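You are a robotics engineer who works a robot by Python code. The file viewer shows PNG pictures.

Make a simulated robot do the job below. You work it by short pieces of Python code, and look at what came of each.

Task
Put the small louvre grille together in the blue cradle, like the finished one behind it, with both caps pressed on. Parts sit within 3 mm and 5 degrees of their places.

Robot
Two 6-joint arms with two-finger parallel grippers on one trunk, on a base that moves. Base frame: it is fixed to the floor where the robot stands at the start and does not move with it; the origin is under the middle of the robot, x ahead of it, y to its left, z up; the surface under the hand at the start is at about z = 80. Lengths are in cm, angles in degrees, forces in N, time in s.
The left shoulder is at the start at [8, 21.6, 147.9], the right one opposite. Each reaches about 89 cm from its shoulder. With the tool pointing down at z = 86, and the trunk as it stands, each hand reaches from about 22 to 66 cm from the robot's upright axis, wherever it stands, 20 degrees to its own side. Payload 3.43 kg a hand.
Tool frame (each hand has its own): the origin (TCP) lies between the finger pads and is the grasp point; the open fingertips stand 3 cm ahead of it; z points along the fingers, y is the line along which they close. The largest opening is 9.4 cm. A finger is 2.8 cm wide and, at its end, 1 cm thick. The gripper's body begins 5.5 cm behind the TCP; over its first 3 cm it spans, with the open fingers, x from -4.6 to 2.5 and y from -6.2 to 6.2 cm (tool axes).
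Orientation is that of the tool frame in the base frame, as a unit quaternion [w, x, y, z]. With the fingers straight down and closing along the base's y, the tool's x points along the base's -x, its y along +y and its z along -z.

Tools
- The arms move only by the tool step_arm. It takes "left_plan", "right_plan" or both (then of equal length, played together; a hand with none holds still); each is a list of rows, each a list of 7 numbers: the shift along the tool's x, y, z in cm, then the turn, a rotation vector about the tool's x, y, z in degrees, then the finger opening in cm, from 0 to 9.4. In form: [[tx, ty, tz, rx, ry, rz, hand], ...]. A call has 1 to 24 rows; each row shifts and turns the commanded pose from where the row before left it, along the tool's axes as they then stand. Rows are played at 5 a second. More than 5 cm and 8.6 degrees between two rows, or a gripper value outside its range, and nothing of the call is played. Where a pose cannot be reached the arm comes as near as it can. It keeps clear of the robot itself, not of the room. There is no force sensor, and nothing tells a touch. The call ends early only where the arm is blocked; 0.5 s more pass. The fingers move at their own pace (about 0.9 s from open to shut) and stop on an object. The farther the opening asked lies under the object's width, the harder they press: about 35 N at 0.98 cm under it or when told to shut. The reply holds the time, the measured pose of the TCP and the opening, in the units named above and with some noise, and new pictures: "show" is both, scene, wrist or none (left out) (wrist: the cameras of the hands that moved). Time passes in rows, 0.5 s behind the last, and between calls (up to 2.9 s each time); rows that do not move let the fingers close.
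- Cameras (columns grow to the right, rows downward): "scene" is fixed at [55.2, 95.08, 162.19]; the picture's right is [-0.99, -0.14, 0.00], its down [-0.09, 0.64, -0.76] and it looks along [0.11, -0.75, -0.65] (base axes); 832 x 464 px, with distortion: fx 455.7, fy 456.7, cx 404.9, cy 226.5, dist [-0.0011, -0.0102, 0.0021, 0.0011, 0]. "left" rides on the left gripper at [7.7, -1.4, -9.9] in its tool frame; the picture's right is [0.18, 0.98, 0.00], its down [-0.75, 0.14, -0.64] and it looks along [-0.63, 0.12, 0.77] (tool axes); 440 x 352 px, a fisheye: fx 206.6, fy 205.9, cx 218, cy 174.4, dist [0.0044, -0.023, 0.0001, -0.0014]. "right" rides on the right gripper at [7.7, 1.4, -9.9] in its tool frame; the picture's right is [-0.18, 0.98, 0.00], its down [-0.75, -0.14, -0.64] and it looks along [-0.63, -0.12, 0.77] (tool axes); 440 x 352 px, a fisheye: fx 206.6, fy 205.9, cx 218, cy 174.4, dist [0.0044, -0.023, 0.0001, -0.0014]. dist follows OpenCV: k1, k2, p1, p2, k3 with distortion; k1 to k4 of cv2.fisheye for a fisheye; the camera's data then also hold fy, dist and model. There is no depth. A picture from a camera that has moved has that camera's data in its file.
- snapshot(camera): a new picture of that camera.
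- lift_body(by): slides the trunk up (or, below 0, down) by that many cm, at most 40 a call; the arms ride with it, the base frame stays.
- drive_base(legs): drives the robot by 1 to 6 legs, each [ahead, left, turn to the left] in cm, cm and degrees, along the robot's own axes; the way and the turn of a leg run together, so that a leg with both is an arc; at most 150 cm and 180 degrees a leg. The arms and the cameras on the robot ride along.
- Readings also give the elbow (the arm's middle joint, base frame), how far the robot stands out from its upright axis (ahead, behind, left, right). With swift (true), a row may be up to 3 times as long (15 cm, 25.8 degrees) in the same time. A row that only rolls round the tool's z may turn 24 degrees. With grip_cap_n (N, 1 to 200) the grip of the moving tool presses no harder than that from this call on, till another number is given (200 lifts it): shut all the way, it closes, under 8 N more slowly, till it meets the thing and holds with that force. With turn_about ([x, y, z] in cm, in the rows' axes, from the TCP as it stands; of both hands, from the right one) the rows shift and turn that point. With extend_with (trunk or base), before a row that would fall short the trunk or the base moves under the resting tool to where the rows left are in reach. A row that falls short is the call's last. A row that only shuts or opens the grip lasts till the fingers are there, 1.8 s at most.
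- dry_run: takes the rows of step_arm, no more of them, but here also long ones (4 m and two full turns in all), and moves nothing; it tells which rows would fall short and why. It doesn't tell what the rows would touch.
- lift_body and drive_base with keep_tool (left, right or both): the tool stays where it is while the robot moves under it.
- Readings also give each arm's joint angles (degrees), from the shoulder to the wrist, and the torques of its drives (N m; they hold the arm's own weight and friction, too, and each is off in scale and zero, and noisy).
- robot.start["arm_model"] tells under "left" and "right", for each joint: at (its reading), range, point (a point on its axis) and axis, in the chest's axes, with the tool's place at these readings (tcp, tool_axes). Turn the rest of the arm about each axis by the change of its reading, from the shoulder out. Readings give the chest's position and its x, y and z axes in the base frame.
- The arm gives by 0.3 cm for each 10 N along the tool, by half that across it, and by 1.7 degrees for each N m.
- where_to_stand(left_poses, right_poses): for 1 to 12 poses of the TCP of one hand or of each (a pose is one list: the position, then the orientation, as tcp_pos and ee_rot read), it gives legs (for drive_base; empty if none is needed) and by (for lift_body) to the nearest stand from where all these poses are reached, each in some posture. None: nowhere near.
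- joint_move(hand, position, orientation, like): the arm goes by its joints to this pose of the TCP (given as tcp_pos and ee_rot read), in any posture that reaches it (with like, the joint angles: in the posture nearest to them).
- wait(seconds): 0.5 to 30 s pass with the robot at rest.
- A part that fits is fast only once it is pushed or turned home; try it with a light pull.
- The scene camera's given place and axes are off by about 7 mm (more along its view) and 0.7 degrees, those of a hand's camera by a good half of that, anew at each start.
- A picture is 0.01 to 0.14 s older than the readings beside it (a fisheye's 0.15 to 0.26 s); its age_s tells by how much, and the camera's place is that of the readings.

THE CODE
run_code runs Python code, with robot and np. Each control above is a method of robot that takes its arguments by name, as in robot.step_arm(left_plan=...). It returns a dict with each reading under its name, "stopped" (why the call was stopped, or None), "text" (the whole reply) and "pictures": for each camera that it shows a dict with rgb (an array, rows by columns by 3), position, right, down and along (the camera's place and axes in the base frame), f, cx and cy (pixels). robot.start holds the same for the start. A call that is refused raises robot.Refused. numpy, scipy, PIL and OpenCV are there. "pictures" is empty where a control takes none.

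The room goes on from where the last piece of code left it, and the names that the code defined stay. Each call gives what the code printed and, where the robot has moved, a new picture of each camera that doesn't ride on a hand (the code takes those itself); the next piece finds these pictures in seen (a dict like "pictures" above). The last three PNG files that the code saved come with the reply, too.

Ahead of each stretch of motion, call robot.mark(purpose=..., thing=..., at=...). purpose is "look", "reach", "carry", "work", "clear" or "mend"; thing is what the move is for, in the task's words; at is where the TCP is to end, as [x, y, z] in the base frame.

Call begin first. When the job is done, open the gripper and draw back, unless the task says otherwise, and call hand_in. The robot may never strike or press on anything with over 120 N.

Request:
begin()

```text
The code runs in /workdir/runs/start0.
t: 0.0
left_tcp_pos: [55.34, 31.8, 106.05]
left_ee_rot: [0.001, 0.0, 1.0, 0.0]
left_grip_width: 9.38
left_joint angles: [12.2, 24.0, 0.0, 91.3, 0.0, -115.2, -12.2]
left_joint torques: [0.21, 15.24, -1.13, 6.35, 0.02, 0.05, 0.12]
left_elbow: [25.93, 25.41, 116.19]
right_tcp_pos: [56.93, -25.01, 106.16]
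right_ee_rot: [0.0, 0.0, 1.0, 0.0]
right_grip_width: 9.41
right_joint angles: [4.0, 24.9, 0.0, 89.9, 0.0, -114.8, -4.0]
right_joint torques: [-0.18, 14.15, -0.1, 6.63, 0.08, 0.05, -0.05]
right_elbow: [26.83, -22.68, 116.81]
trunk travel left (down, up): [-81.1, 2.9]
robot x, y, heading: [0.08, 0.31, -0.1]
stands out: [61.5, 33.2, 38.0, 31.2]
chest position: [0.05, -0.03, 147.88]
chest axes: [[1.0, 0.0, -0.0003], [0.0, 1.0, 0.0], [0.0003, 0.0, 1.0]]
at 0 s; pictures: scene
```

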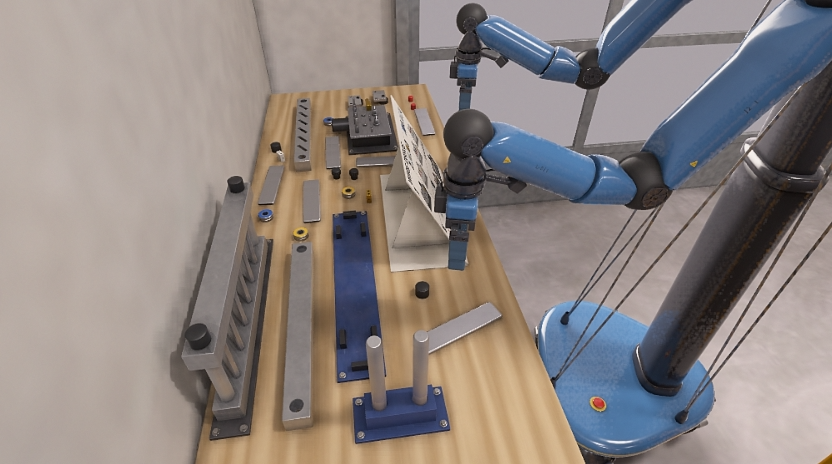

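```python
from PIL import Image
import cv2, json
print(robot.start.keys())
print({k:(v if k not in('pictures','text') else None) for k,v in robot.start.items()})
pics={}
for c in ['scene','left','right']:
    r=robot.snapshot(camera=c)
    p=r['pictures'][c]
    pics[c]=p
    print(c,{k:v for k,v in p.items() if k!='rgb'})
    im=Image.fromarray(p['rgb']); s=2 if c=='scene' else 3
    im.resize((im.width*s,im.height*s),Image.LANCZOS).save(f'{c}0.png')
```

```text
dict_keys(['stopped', 'text', 't', 'left_tcp_pos', 'left_ee_rot', 'left_grip_width', 'left_joint angles', 'left_joint torques', 'left_elbow', 'right_tcp_pos', 'right_ee_rot', 'right_grip_width', 'right_joint angles', 'right_joint torques', 'right_elbow', 'trunk travel left (down, up)', 'robot x, y, heading', 'stands out', 'chest position', 'chest axes', 'pictures', 'arm_model'])
{'stopped': None, 'text': None, 't': 0.0, 'left_tcp_pos': [55.34, 31.8, 106.05], 'left_ee_rot': [0.001, 0.0, 1.0, 0.0], 'left_grip_width': 9.38, 'left_joint angles': [12.2, 24.0, 0.0, 91.3, 0.0, -115.2, -12.2], 'left_joint torques': [0.21, 15.24, -1.13, 6.35, 0.02, 0.05, 0.12], 'left_elbow': [25.93, 25.41, 116.19], 'right_tcp_pos': [56.93, -25.01, 106.16], 'right_ee_rot': [0.0, 0.0, 1.0, 0.0], 'right_grip_width': 9.41, 'right_joint angles': [4.0, 24.9, 0.0, 89.9, 0.0, -114.8, -4.0], 'right_joint torques': [-0.18, 14.15, -0.1, 6.63, 0.08, 0.05, -0.05], 'right_elbow': [26.83, -22.68, 116.81], 'trunk travel left (down, up)': [-81.1, 2.9], 'robot x, y, heading': [0.08, 0.31, -0.1], 'stands out': [61.5, 33.2, 38.0, 31.2], 'chest position': [0.05, -0.03, 147.88], 'chest axes': [[1.0, 0.0, -0.0003], [0.0, 1.0, 0.0], [0.0003, 0.0, 1.0]], 'pictures': None, 'arm_model': {'left': {'at': [12.22, 23.96, 0.0, 91.31, 0.0, -115.17, -12.21], 'range': [[-107.0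, 107.0], [-66.0, 124.0], [0.0, 0.0], [2.0, 147.0], [-164.0, 164.0], [-115.0, 115.0], [-172.0, 172.0]], 'point': [[7.96, 21.56, 10.21], [7.96, 21.56, 0.02], [12.28, 22.5, -9.91], [25.66, 25.39, -31.59], [36.18, 27.67, -30.6], [55.27, 31.8, -21.37], [55.28, 31.8, -28.37]], 'axis': [[-0.0003, 0.0, 1.0], [0.2116, -0.9774, 0.0], [0.0, 0.0, 0.0], [0.2116, -0.9774, 0.0], [-0.8837, -0.1913, -0.4271], [0.2116, -0.9774, 0.0], [-0.002, -0.0004, 1.0]], 'slides': [False, False, False, False, False, False, False], 'tcp': [55.31, 31.81, -41.87], 'tool_axes': [[-1.0, -0.0001, -0.002], [-0.0001, 1.0, 0.0004], [0.002, 0.0004, -1.0]]}, 'right': {'at': [4.05, 24.89, 0.0, 89.94, -0.01, -114.83, -4.05], 'range': [[-107.0, 107.0], [-66.0, 124.0], [0.0, 0.0], [2.0, 147.0], [-164.0, 164.0], [-115.0, 115.0], [-172.0, 172.0]], 'point': [[7.96, -21.57, 10.21], [7.96, -21.57, 0.02], [12.53, -21.89, -9.84], [26.53, -22.88, -31.29], [37.28, -23.64, -30.38], [56.83, -25.02, -21.31], [56.83, -25.02, -28.31]], 'axis': [[0.0003, 0.0, -1.0], [-0.0706, -0.9975, 0.0], [0.0, 0.0, 0.0], [-0.0706, -0.9975, 0.0], [0.9052, -0.0641, 0.4202], [-0.0706, -0.9975, 0.0], [0.0003, -0.0001, -1.0]], 'slides': [False, False, False, False, False, False, False], 'tcp': [56.83, -25.02, -41.81], 'tool_axes': [[-1.0, 0.0, -0.0003], [0.0, 1.0, -0.0001], [0.0003, -0.0001, -1.0]]}}}
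scene {'position': array([ 55.2 ,  95.08, 162.19]), 'right': array([-0.99  , -0.1408,  0.    ]), 'down': array([-0.0917,  0.6445, -0.7591]), 'along': array([ 0.1069, -0.7515, -0.651 ]), 'f': 455.7, 'cx': 404.9, 'cy': 226.5, 'fy': 456.7, 'dist': array([-0.0011, -0.0102,  0.0021,  0.0011,  0.    ]), 'model': 'radial', 'age_s': 0.037}
left {'position': array([ 47.73,  30.4 , 115.72]), 'right': array([-1.842e-01,  9.829e-01, -6.000e-04]), 'down': array([0.7518, 0.1413, 0.644 ]), 'along': array([ 0.633 ,  0.1181, -0.765 ]), 'f': 206.6, 'cx': 218.0, 'cy': 174.4, 'fy': 205.9, 'dist': array([ 0.0044, -0.023 ,  0.0001, -0.0014]), 'model': 'fisheye', 'age_s': 0.215}
right {'position': array([ 49.2 , -23.46, 116.17]), 'right': array([1.831e-01, 9.831e-01, 2.000e-04]), 'down': array([ 0.7529, -0.1403,  0.6429]), 'along': array([ 0.6321, -0.1176, -0.7659]), 'f': 206.6, 'cx': 218.0, 'cy': 174.4, 'fy': 205.9, 'dist': array([ 0.0044, -0.023 ,  0.0001, -0.0014]), 'model': 'fisheye', 'age_s': 0.209}
at 0 s; pictures: scene0.png, left0.png, right0.png
```

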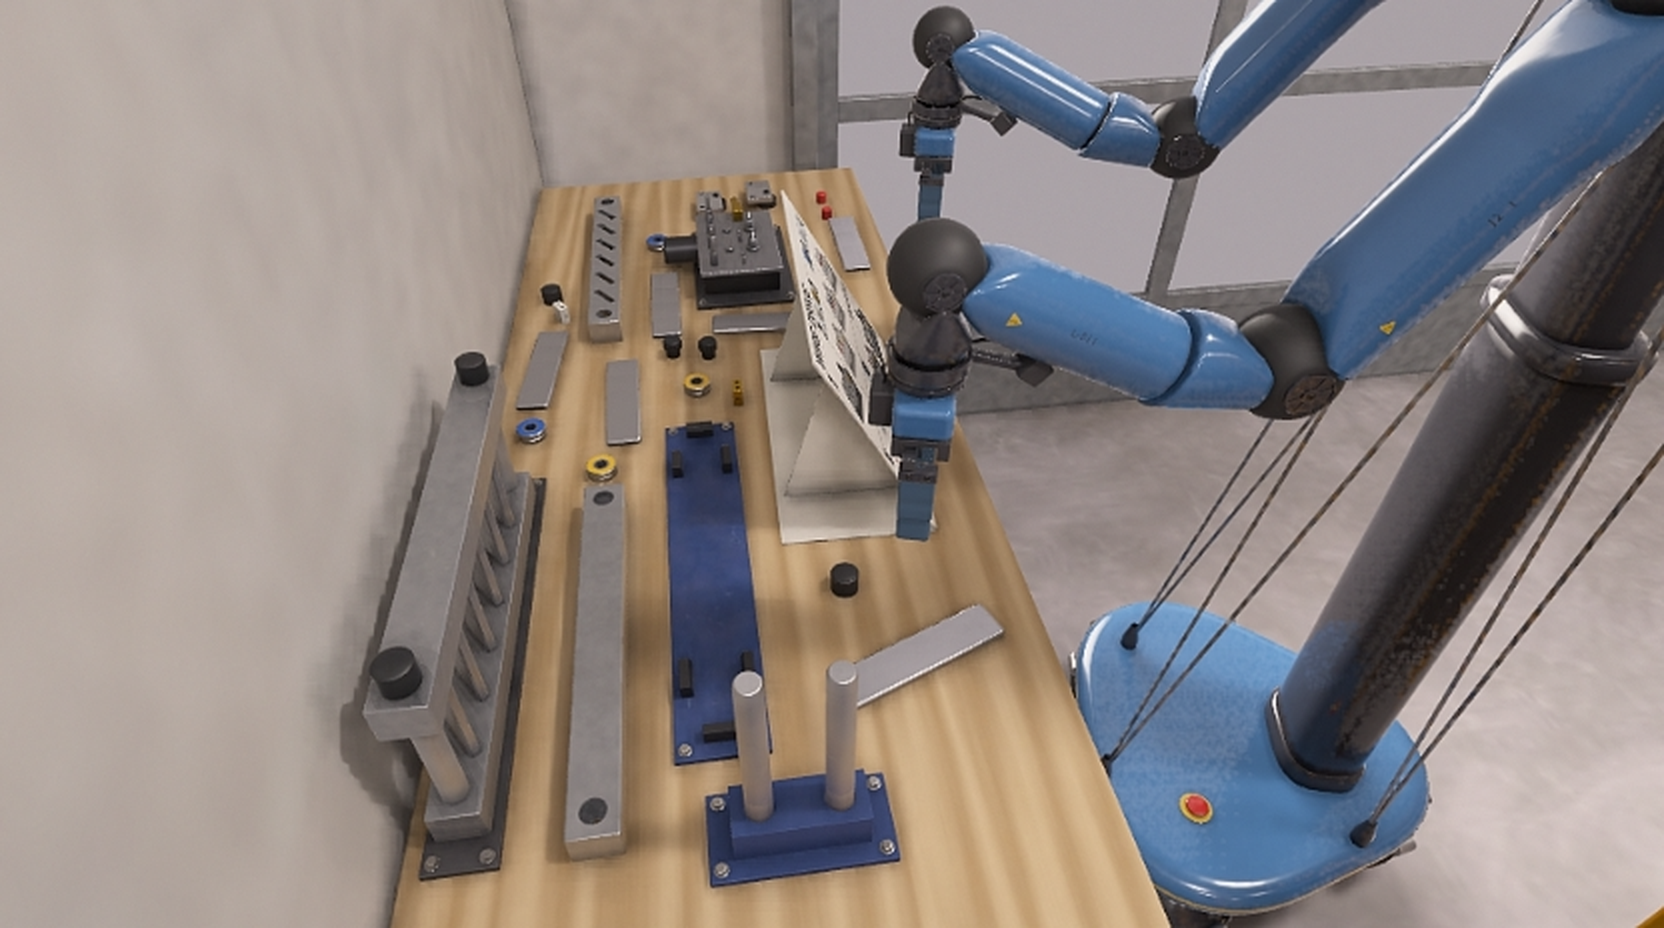

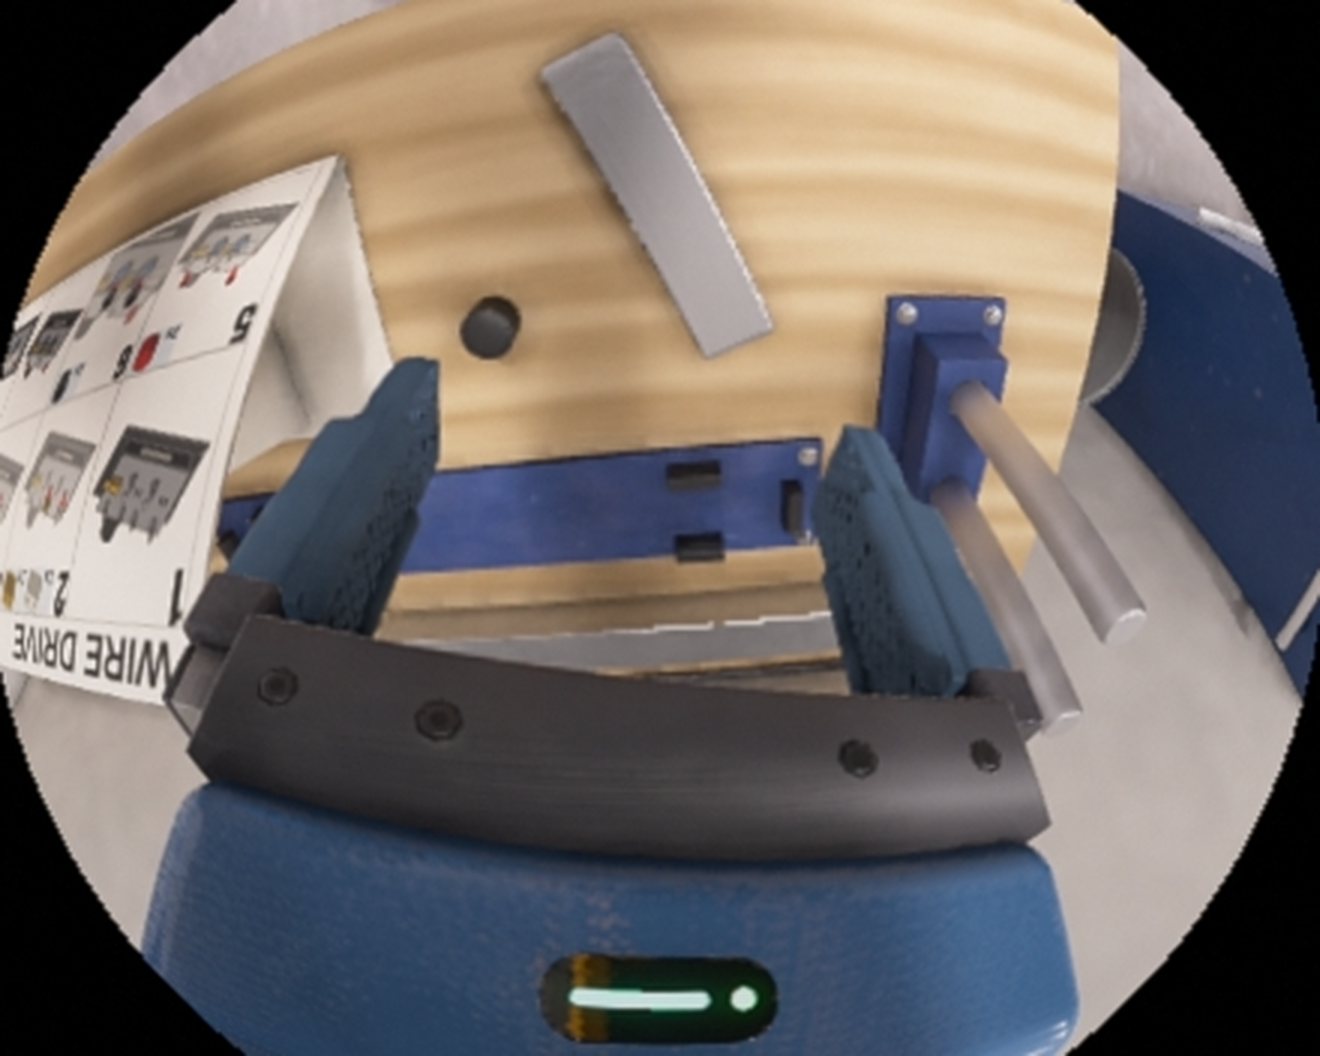

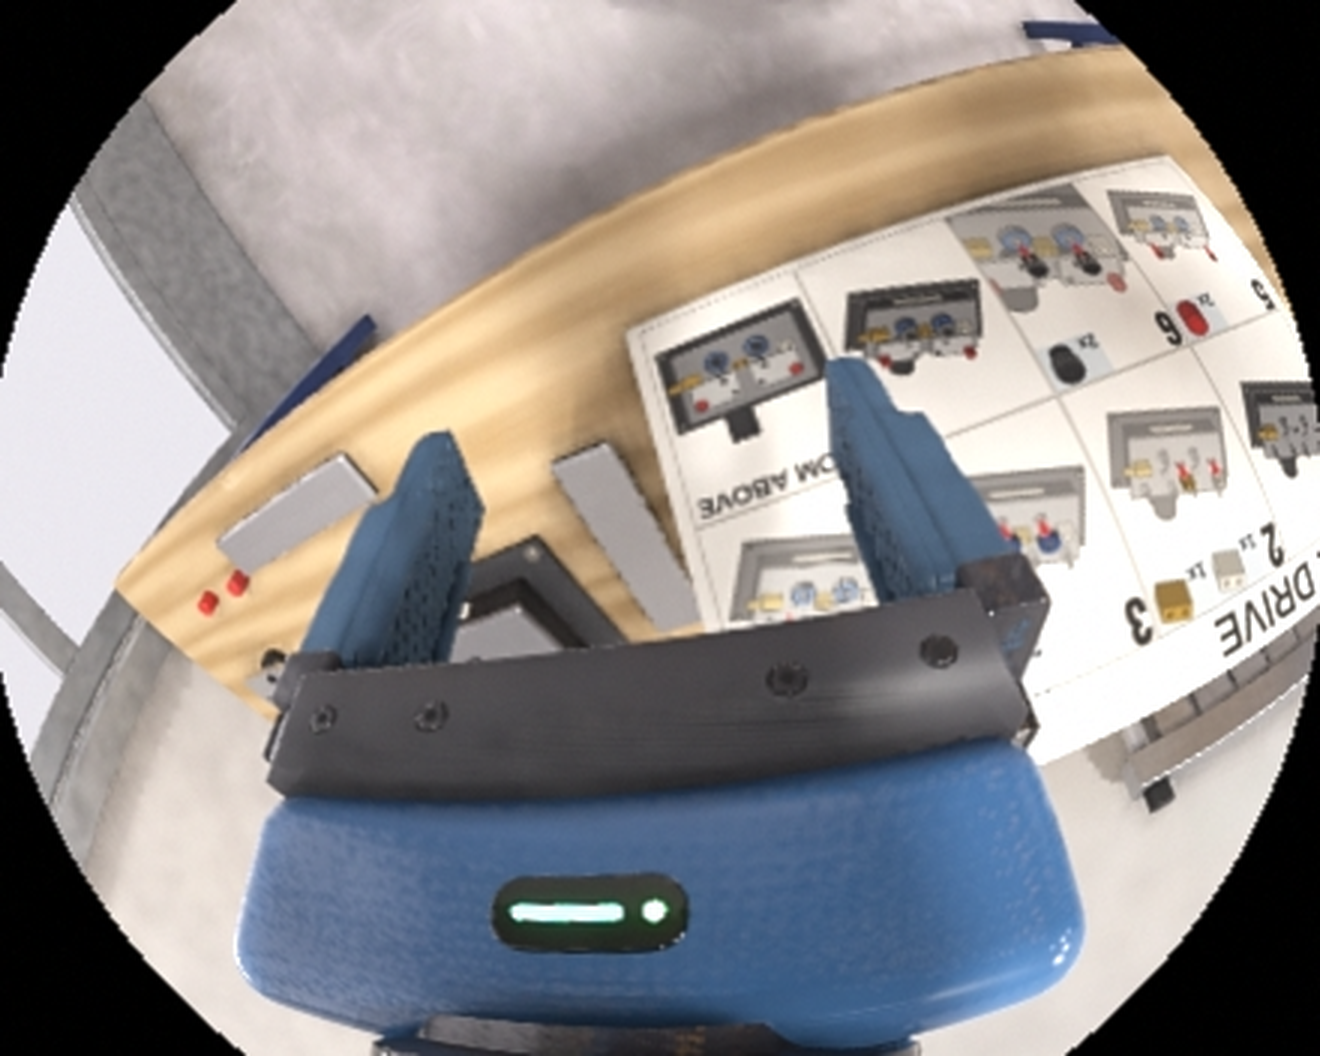

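```python
def avgsnap(c,n=6):
    acc=None
    for i in range(n):
        p=robot.snapshot(camera=c)['pictures'][c]
        acc=p['rgb'].astype(float) if acc is None else acc+p['rgb']
    q=dict(p); q['rgb']=(acc/n).round().astype(np.uint8)
    return q
def crop(p,x0,y0,x1,y1,s,name,grid=0):
    im=Image.fromarray(p['rgb'][y0:y1,x0:x1]).resize(((x1-x0)*s,(y1-y0)*s),Image.BICUBIC)
    if grid:
        from PIL import ImageDraw
        d=ImageDraw.Draw(im)
        for x in range((x0//grid+1)*grid,x1,grid):
            X=(x-x0+0.5)*s; d.line([(X,0),(X,8)],fill=(255,0,0)); d.text((X+2,8),str(x),fill=(255,0,0))
        for y in range((y0//grid+1)*grid,y1,grid):
            Y=(y-y0+0.5)*s; d.line([(0,Y),(8,Y)],fill=(255,0,0)); d.text((10,Y-5),str(y),fill=(255,0,0))
    im.save(name); return im
S0=avgsnap('scene',8)
crop(S0,160,160,340,450,5,'a.png',10)
crop(S0,250,80,450,250,7,'b.png',10)
crop(S0,320,200,520,455,5,'c.png',10)
```

```text
at 0 s; pictures: a.png, b.png, c.png
```

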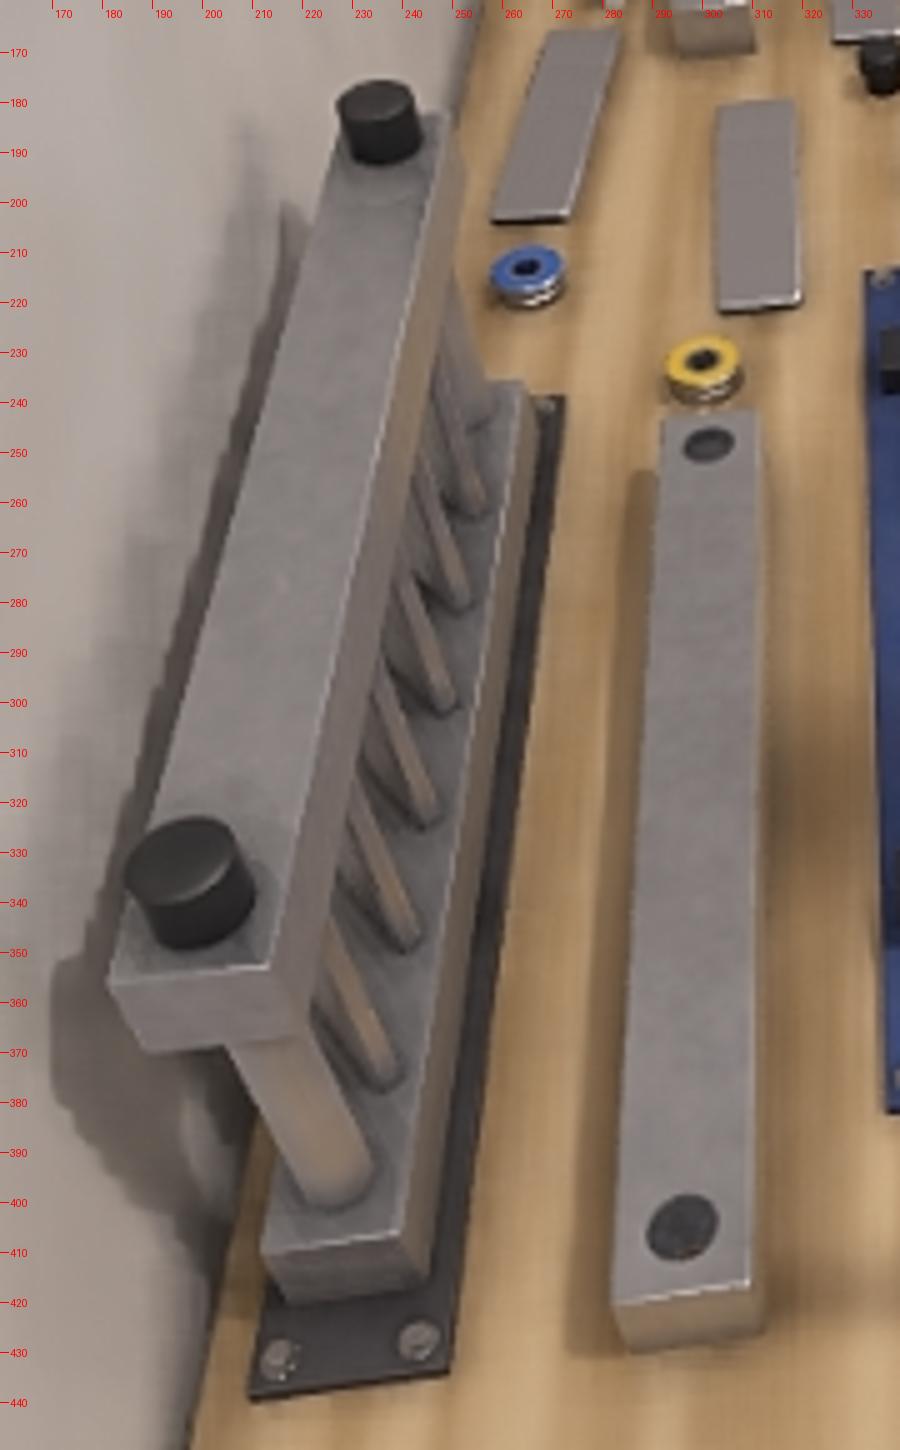

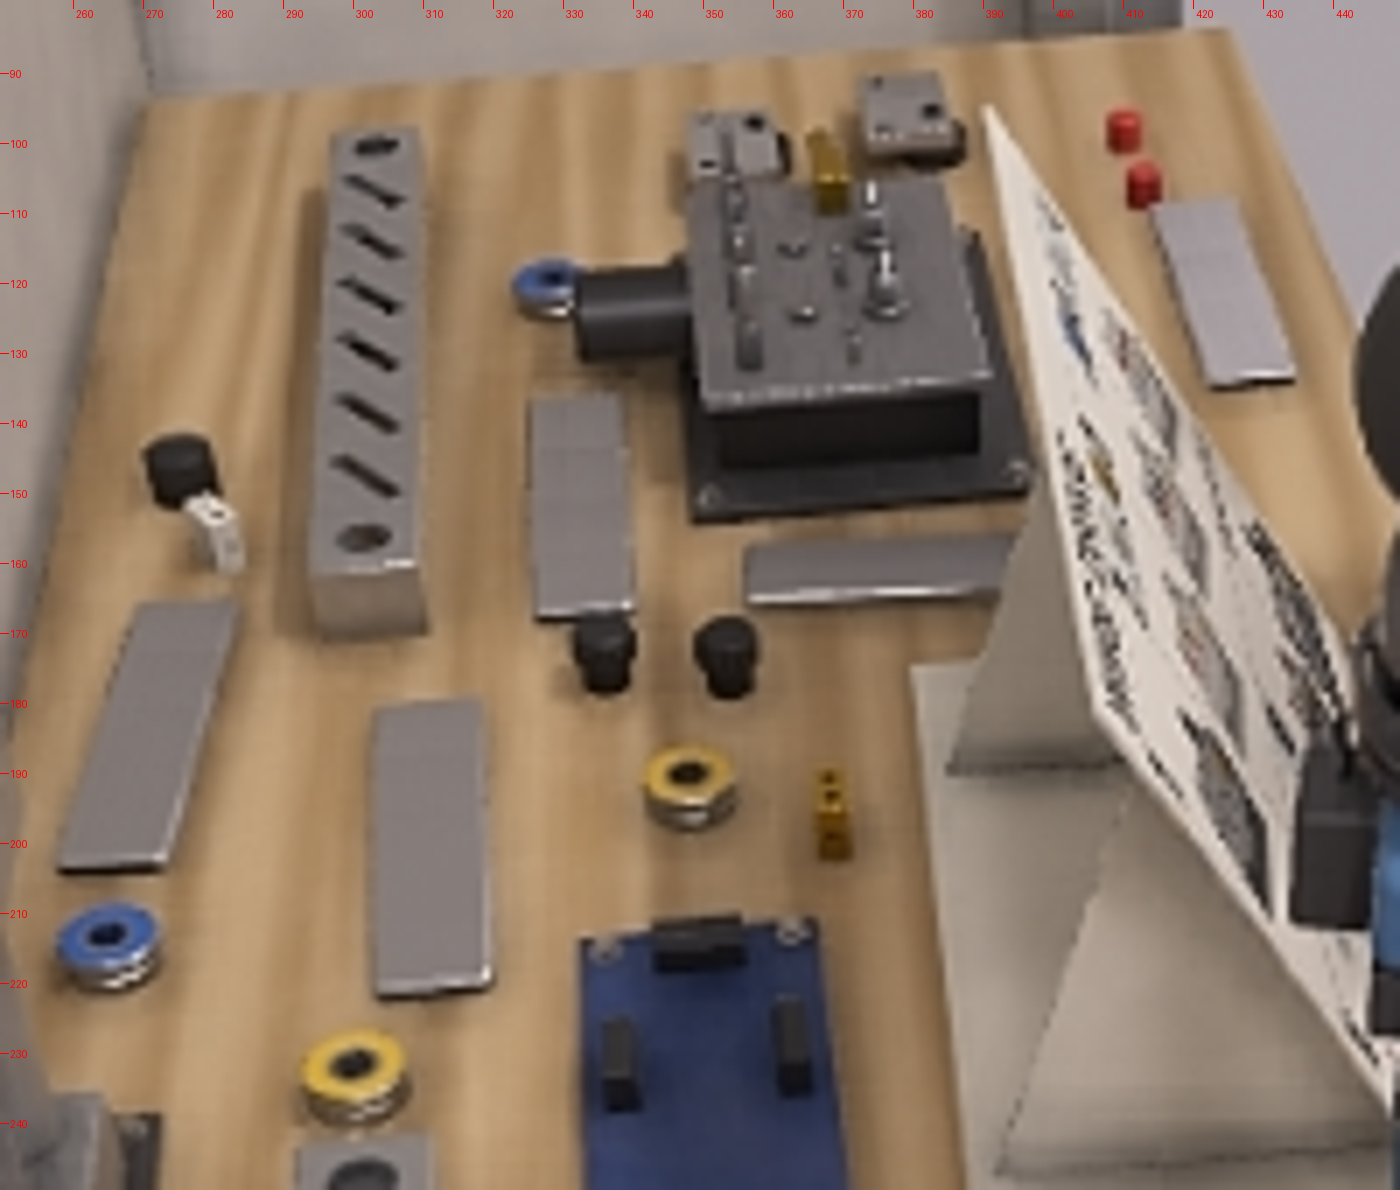

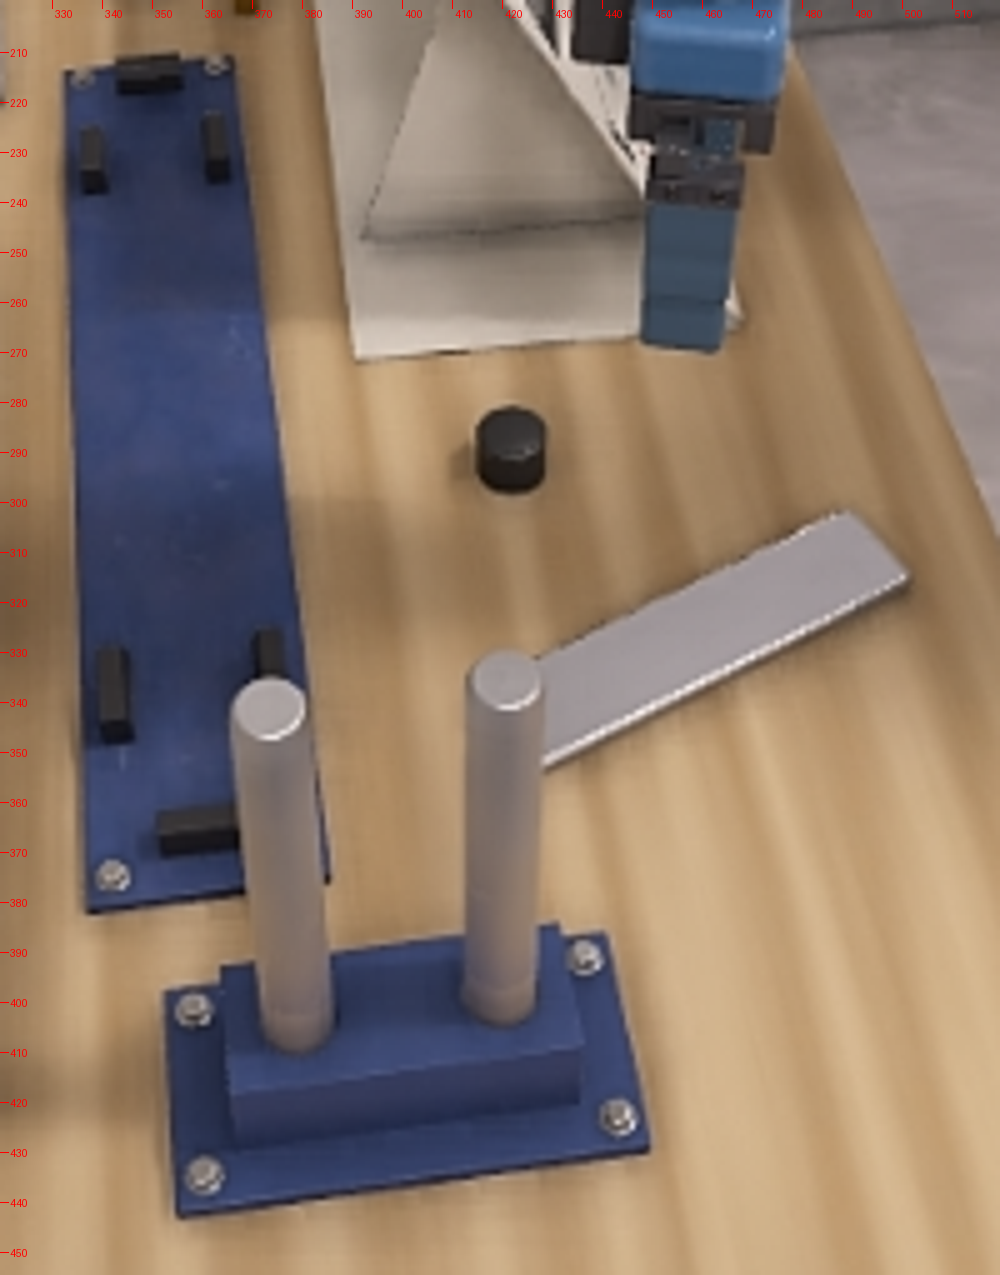

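```python
from scipy.spatial.transform import Rotation as Rot
np.set_printoptions(precision=2,suppress=True,linewidth=160)
def KD(p):
    return np.array([[p['f'],0,p['cx']],[0,p['fy'],p['cy']],[0,0,1.]]),np.array(p['dist'],float)
def camR(p): return np.stack([p['right'],p['down'],p['along']],1)
def ray(p,uv):
    K,D=KD(p); uv=np.array(uv,float).reshape(-1,1,2)
    if p['model']=='fisheye':
        xd=(uv[:,0,0]-p['cx'])/p['f']; yd=(uv[:,0,1]-p['cy'])/p['fy']
        rd=np.hypot(xd,yd); th=rd.copy()
        for i in range(20):
            t2=th*th
            f=th*(1+D[0]*t2+D[1]*t2**2+D[2]*t2**3+D[3]*t2**4)-rd
            df=1+3*D[0]*t2+5*D[1]*t2**2+7*D[2]*t2**3+9*D[3]*t2**4
            th=th-f/df
        s=np.sin(th)/np.maximum(rd,1e-9)
        d=np.stack([xd*s,yd*s,np.cos(th)],1)
    else:
        n=cv2.undistortPoints(uv,K,D)[:,0]
        d=np.c_[n,np.ones(len(n))]; d/=np.linalg.norm(d,axis=1)[:,None]
    return d@camR(p).T
def onz(p,uv,z):
    d=ray(p,uv); o=np.array(p['position'])
    t=(z-o[2])/d[:,2]
    r=o+d*t[:,None]
    return r[0] if np.ndim(uv)==1 else r
def proj(p,X):
    X=np.array(X,float); one=X.ndim==1
    Xc=(X.reshape(-1,3)-p['position'])@camR(p)
    K,D=KD(p)
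    if p['model']=='fisheye':
        r=np.hypot(Xc[:,0],Xc[:,1]); th=np.arctan2(r,Xc[:,2]); t2=th*th
        td=th*(1+D[0]*t2+D[1]*t2**2+D[2]*t2**3+D[3]*t2**4)
        s=td/np.maximum(r,1e-9)
        uv=np.stack([p['f']*Xc[:,0]*s+p['cx'],p['fy']*Xc[:,1]*s+p['cy']],1)
    else:
        uv=cv2.projectPoints(Xc,np.zeros(3),np.zeros(3),K,D)[0][:,0]
    return uv[0] if one else uv
def tri(obs):
    A=np.zeros((3,3));b=np.zeros(3)
    for p,uv in obs:
        d=ray(p,uv)[0]; M=np.eye(3)-np.outer(d,d); A+=M; b+=M@p['position']
    X=np.linalg.solve(A,b)
    return X,[np.round(proj(p,X)-uv,1) for p,uv in obs]
def ortho(p,x0,x1,y0,y1,z,s,name=None,grid=5):
    # top view: up = +x, left = +y
    xs=np.arange(x1,x0,-1/s); ys=np.arange(y1,y0,-1/s)
    Y,X=np.meshgrid(ys,xs)
    uv=proj(p,np.stack([X.ravel(),Y.ravel(),np.full(X.size,z)],1)).astype(np.float32)
    im=cv2.remap(p['rgb'],uv[:,0].reshape(X.shape),uv[:,1].reshape(X.shape),cv2.INTER_CUBIC)
    I=Image.fromarray(im)
    if grid:
        from PIL import ImageDraw
        d=ImageDraw.Draw(I)
        for x in np.arange(np.ceil(x0/grid)*grid,x1,grid):
            v=(x1-x)*s; d.line([(0,v),(10,v)],fill=(255,0,0)); d.text((12,v-5),'%g'%x,fill=(255,0,0))
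            for y in np.arange(np.ceil(y0/grid)*grid,y1,grid):
                u=(y1-y)*s; d.line([(u-2,v),(u+2,v)],fill=(255,0,0)); d.line([(u,v-2),(u,v+2)],fill=(255,0,0))
        for y in np.arange(np.ceil(y0/grid)*grid,y1,grid):
            u=(y1-y)*s; d.line([(u,0),(u,10)],fill=(255,0,0)); d.text((u+2,10),'%g'%y,fill=(255,0,0))
    if name: I.save(name)
    return I
L0=avgsnap('left',6); R0=avgsnap('right',6)
ortho(S0,25,105,-75,65,80,12,'a.png')
ortho(L0,25,95,-5,70,80,14,'b.png')
ortho(R0,25,95,-75,0,80,14,'c.png')
```

```text
at 0 s; pictures: a.png, b.png, c.png
```

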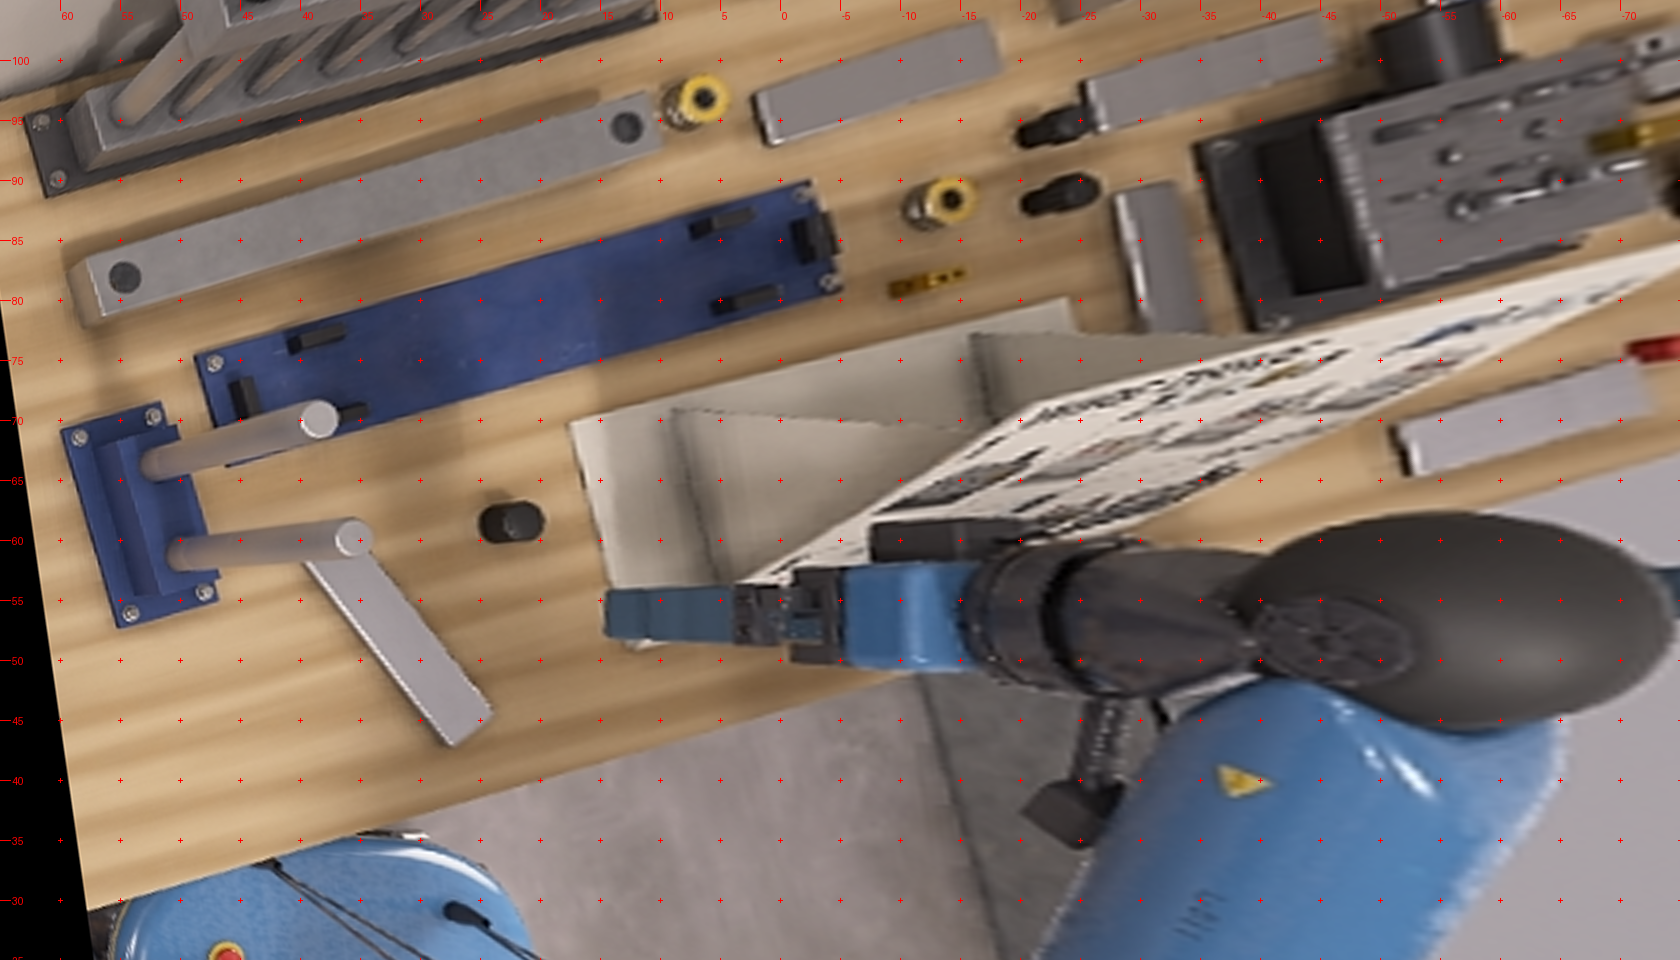

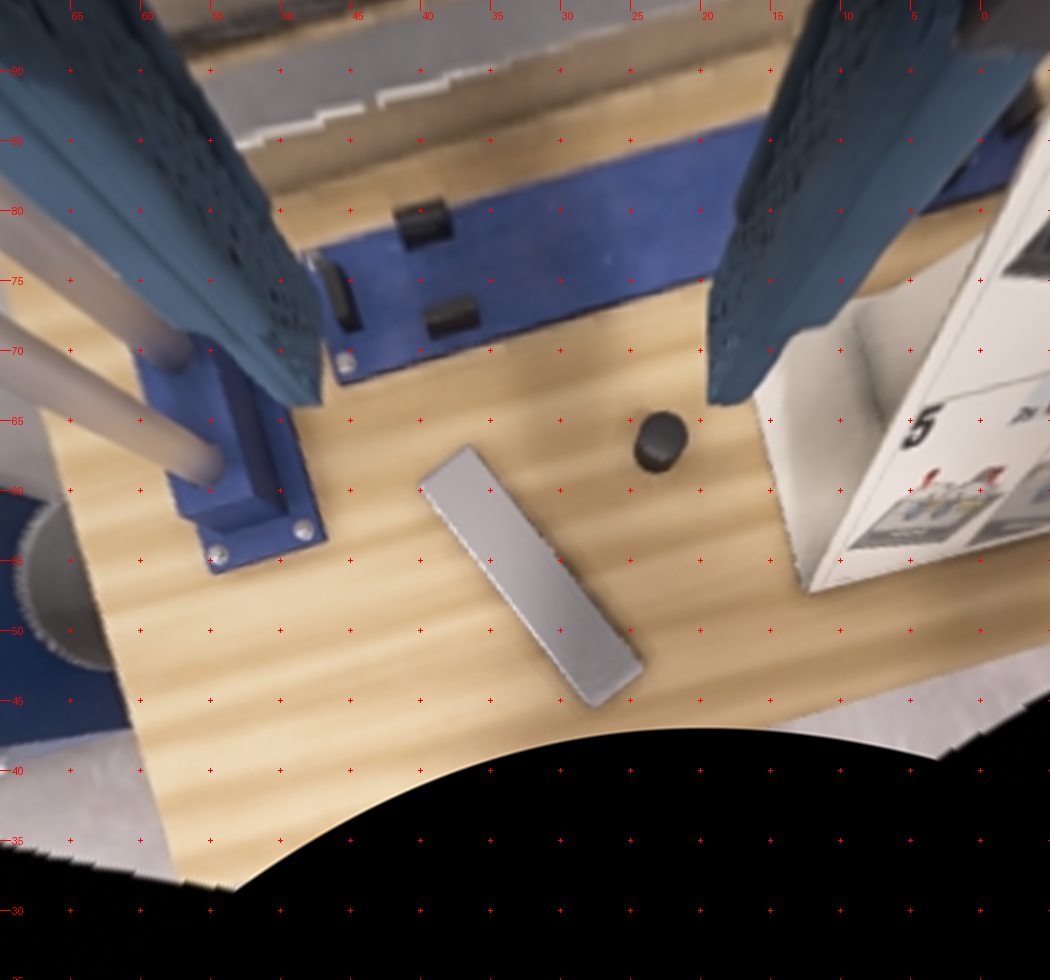

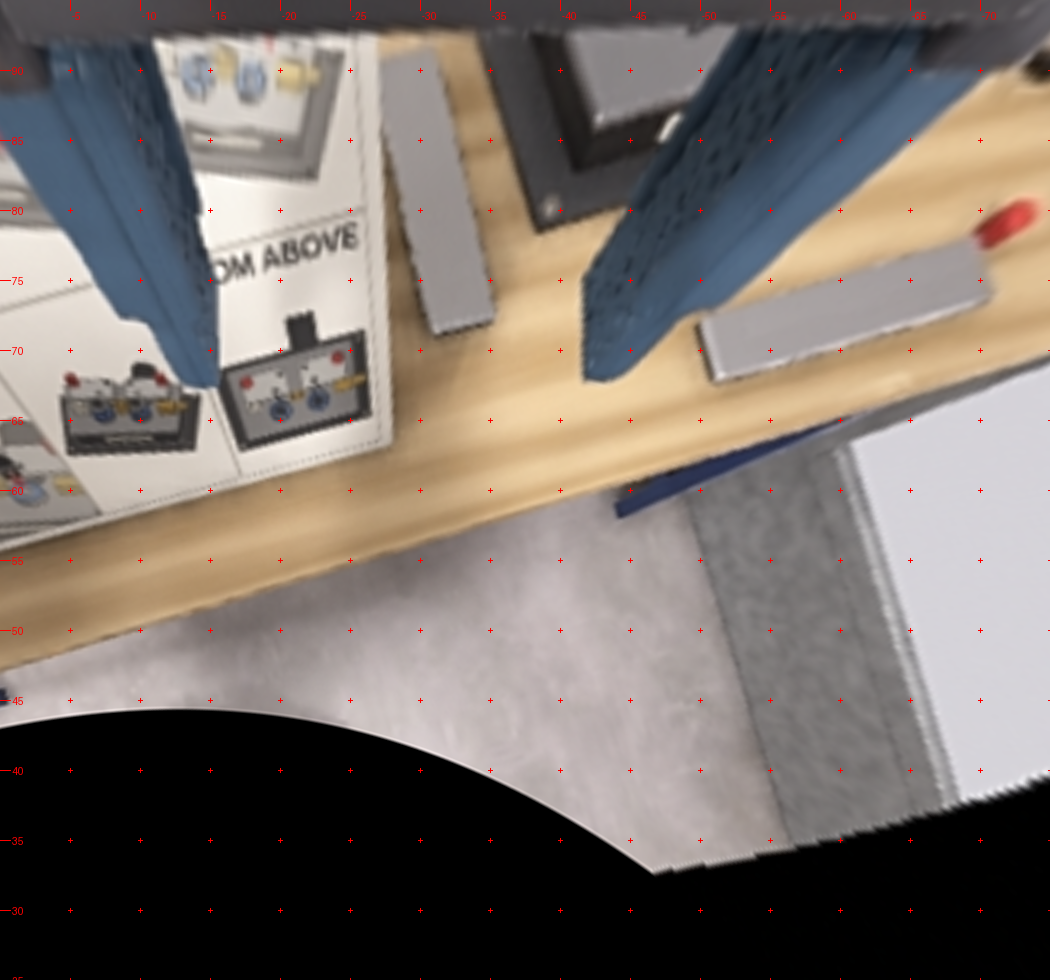

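```python
ortho(S0,25,145,-100,70,80,10,'a.png',grid=10)
crop(S0,500,250,760,464,5,'b.png',10)
```

```text
at 0 s; pictures: a.png, b.png
```

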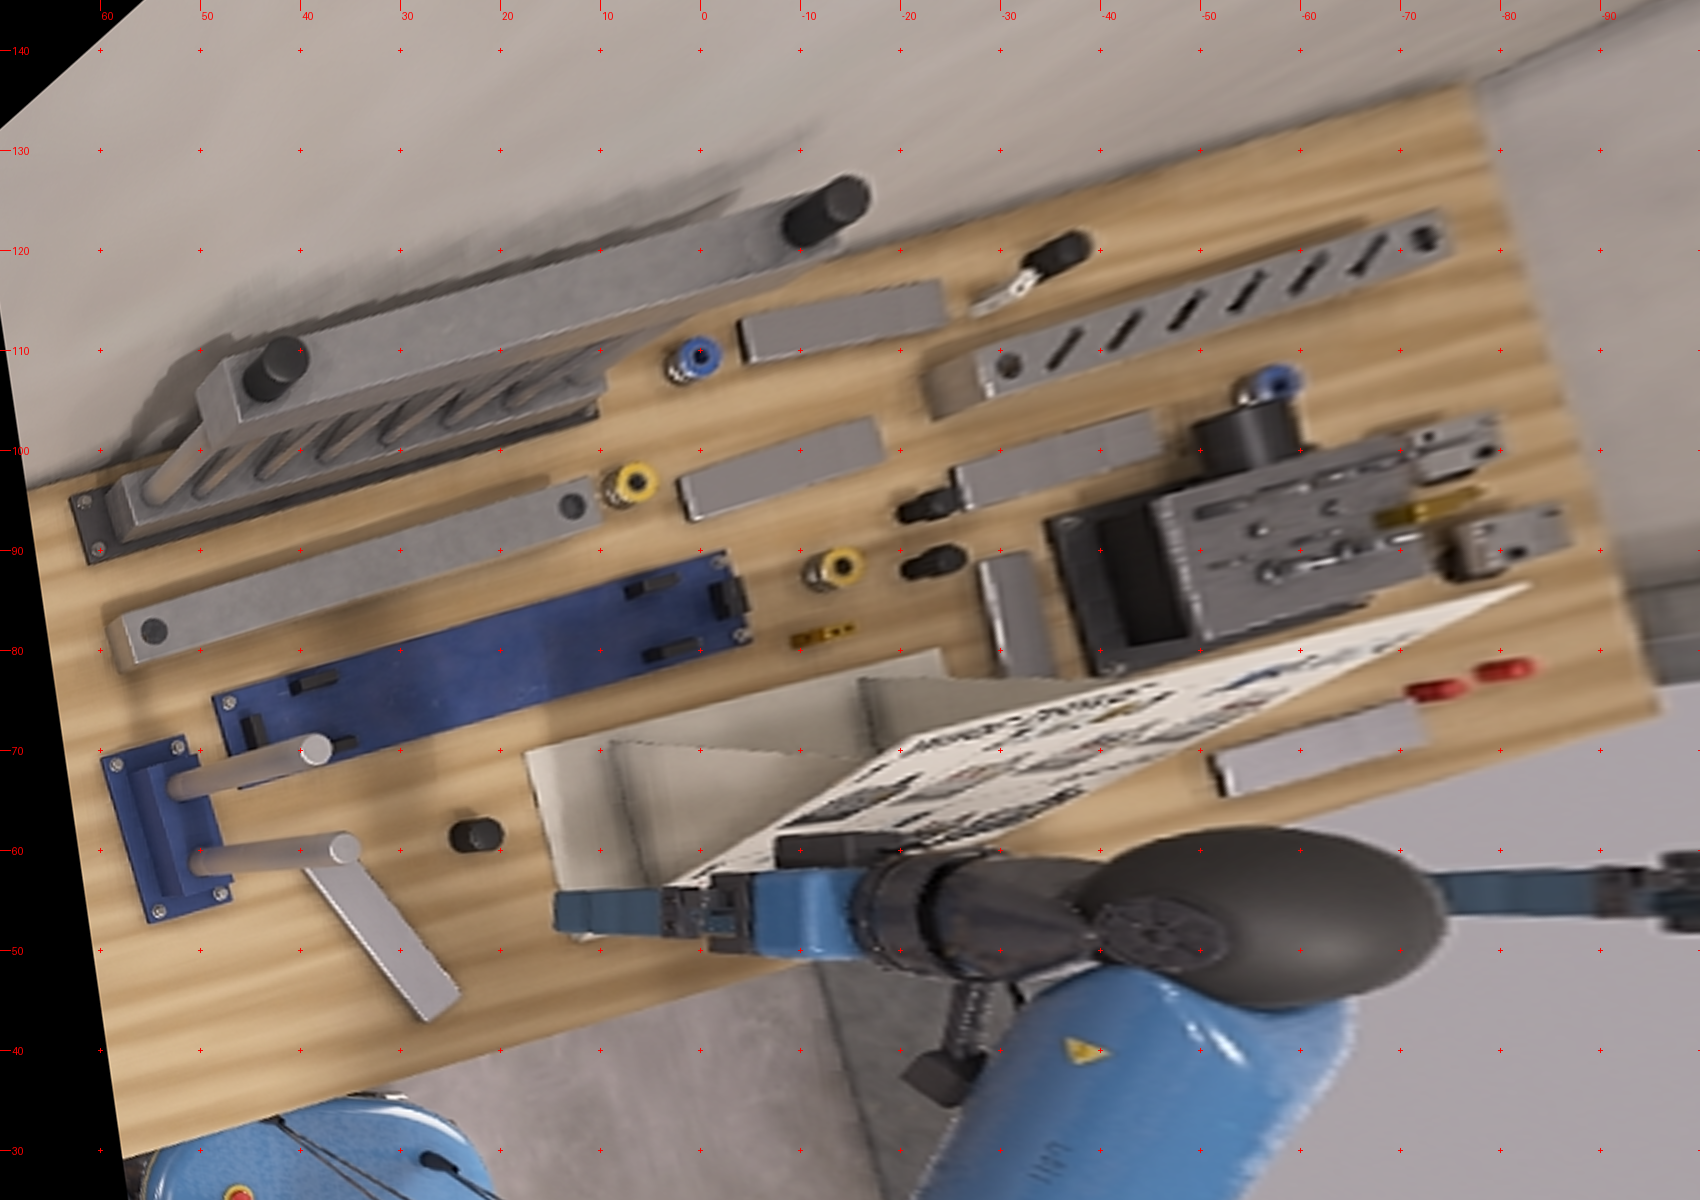

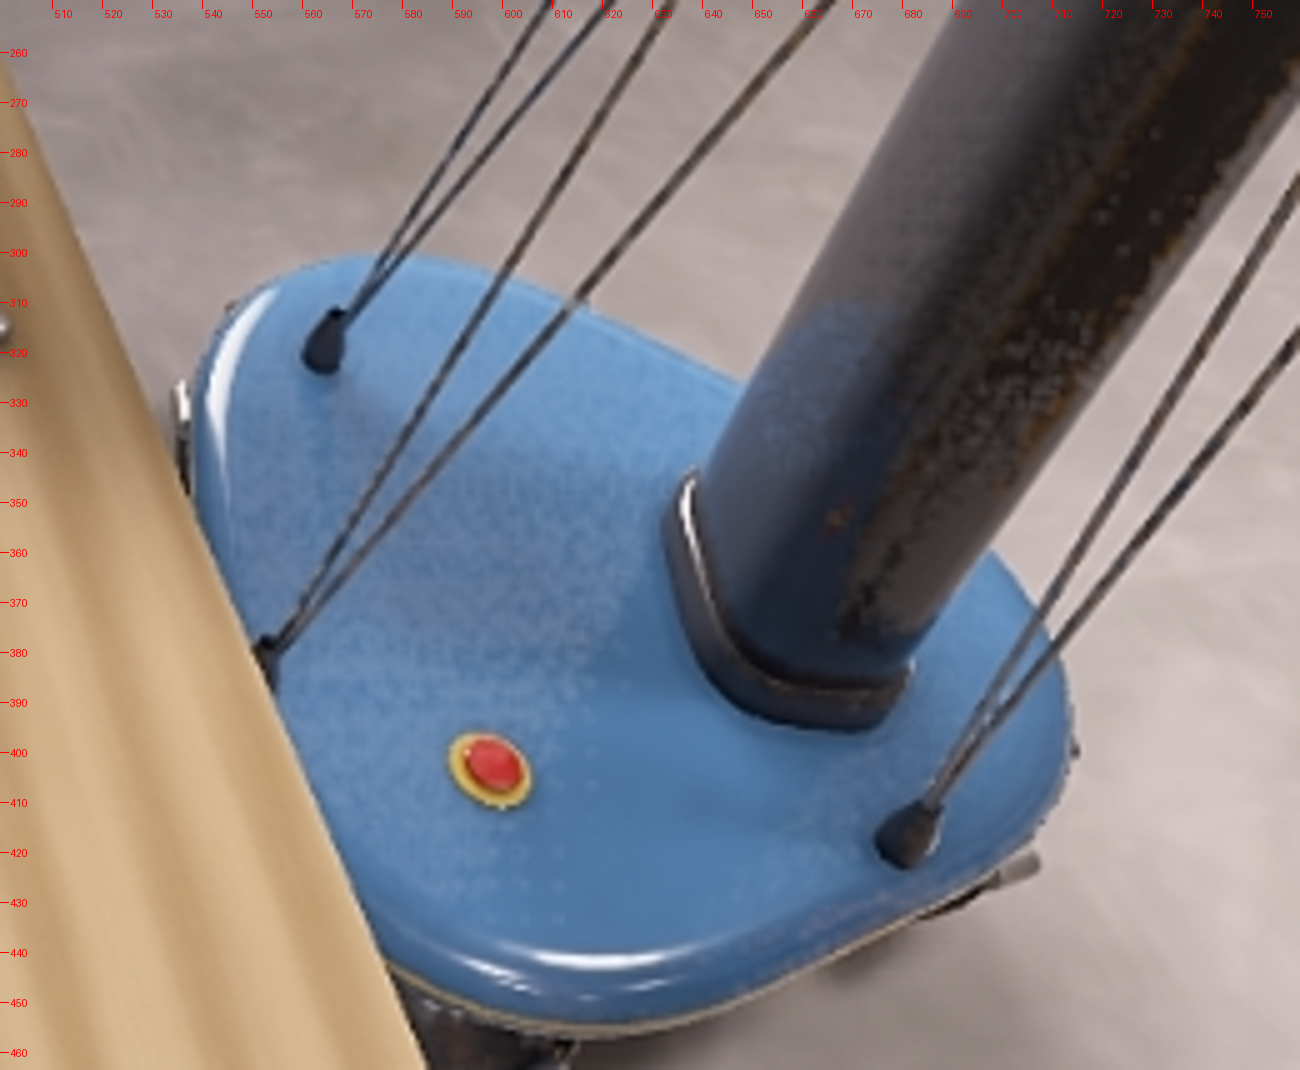

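```python
def onplane(p,uv,n,c):
    d=ray(p,uv); o=np.array(p['position']); n=np.array(n,float)
    t=(c-o@n)/(d@n); r=o+d*t[:,None]
    return r[0] if np.ndim(uv)==1 else r
print('column foot',onplane(S0,[662,372],[0,1,0],0))
for z in (20,28,35):
    print(z,onz(S0,[[564,321],[553,383],[681,419],[598,404],[538,340],[575,301],[610,456],[714,395],[565,430]],z).round(0).tolist())
r=robot.snapshot(camera='left'); print(r.keys()); print(r['text'])
crop(L0,0,0,220,250,5,'a.png',10)
crop(L0,200,0,440,250,5,'b.png',10)
crop(R0,30,30,440,280,4,'c.png',10)
```

```text
column foot [-17.71   0.    26.73]
20 [[10.0, -22.0, 20.0], [17.0, 5.0, 20.0], [-23.0, 12.0, 20.0], [3.0, 11.0, 20.0], [21.0, -12.0, 20.0], [4.0, -33.0, 20.0], [2.0, 27.0, 20.0], [-36.0, 2.0, 20.0], [15.0, 21.0, 20.0]]
28 [[12.0, -16.0, 28.0], [19.0, 10.0, 28.0], [-18.0, 17.0, 28.0], [6.0, 15.0, 28.0], [23.0, -6.0, 28.0], [7.0, -26.0, 28.0], [5.0, 31.0, 28.0], [-31.0, 7.0, 28.0], [17.0, 25.0, 28.0]]
35 [[15.0, -10.0, 35.0], [21.0, 14.0, 35.0], [-14.0, 21.0, 35.0], [8.0, 20.0, 35.0], [24.0, -1.0, 35.0], [10.0, -20.0, 35.0], [8.0, 34.0, 35.0], [-27.0, 12.0, 35.0], [19.0, 29.0, 35.0]]
dict_keys(['stopped', 'text', 'taken', 'pictures'])
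taken
at 0 s; pictures: a.png, b.png, c.png
```

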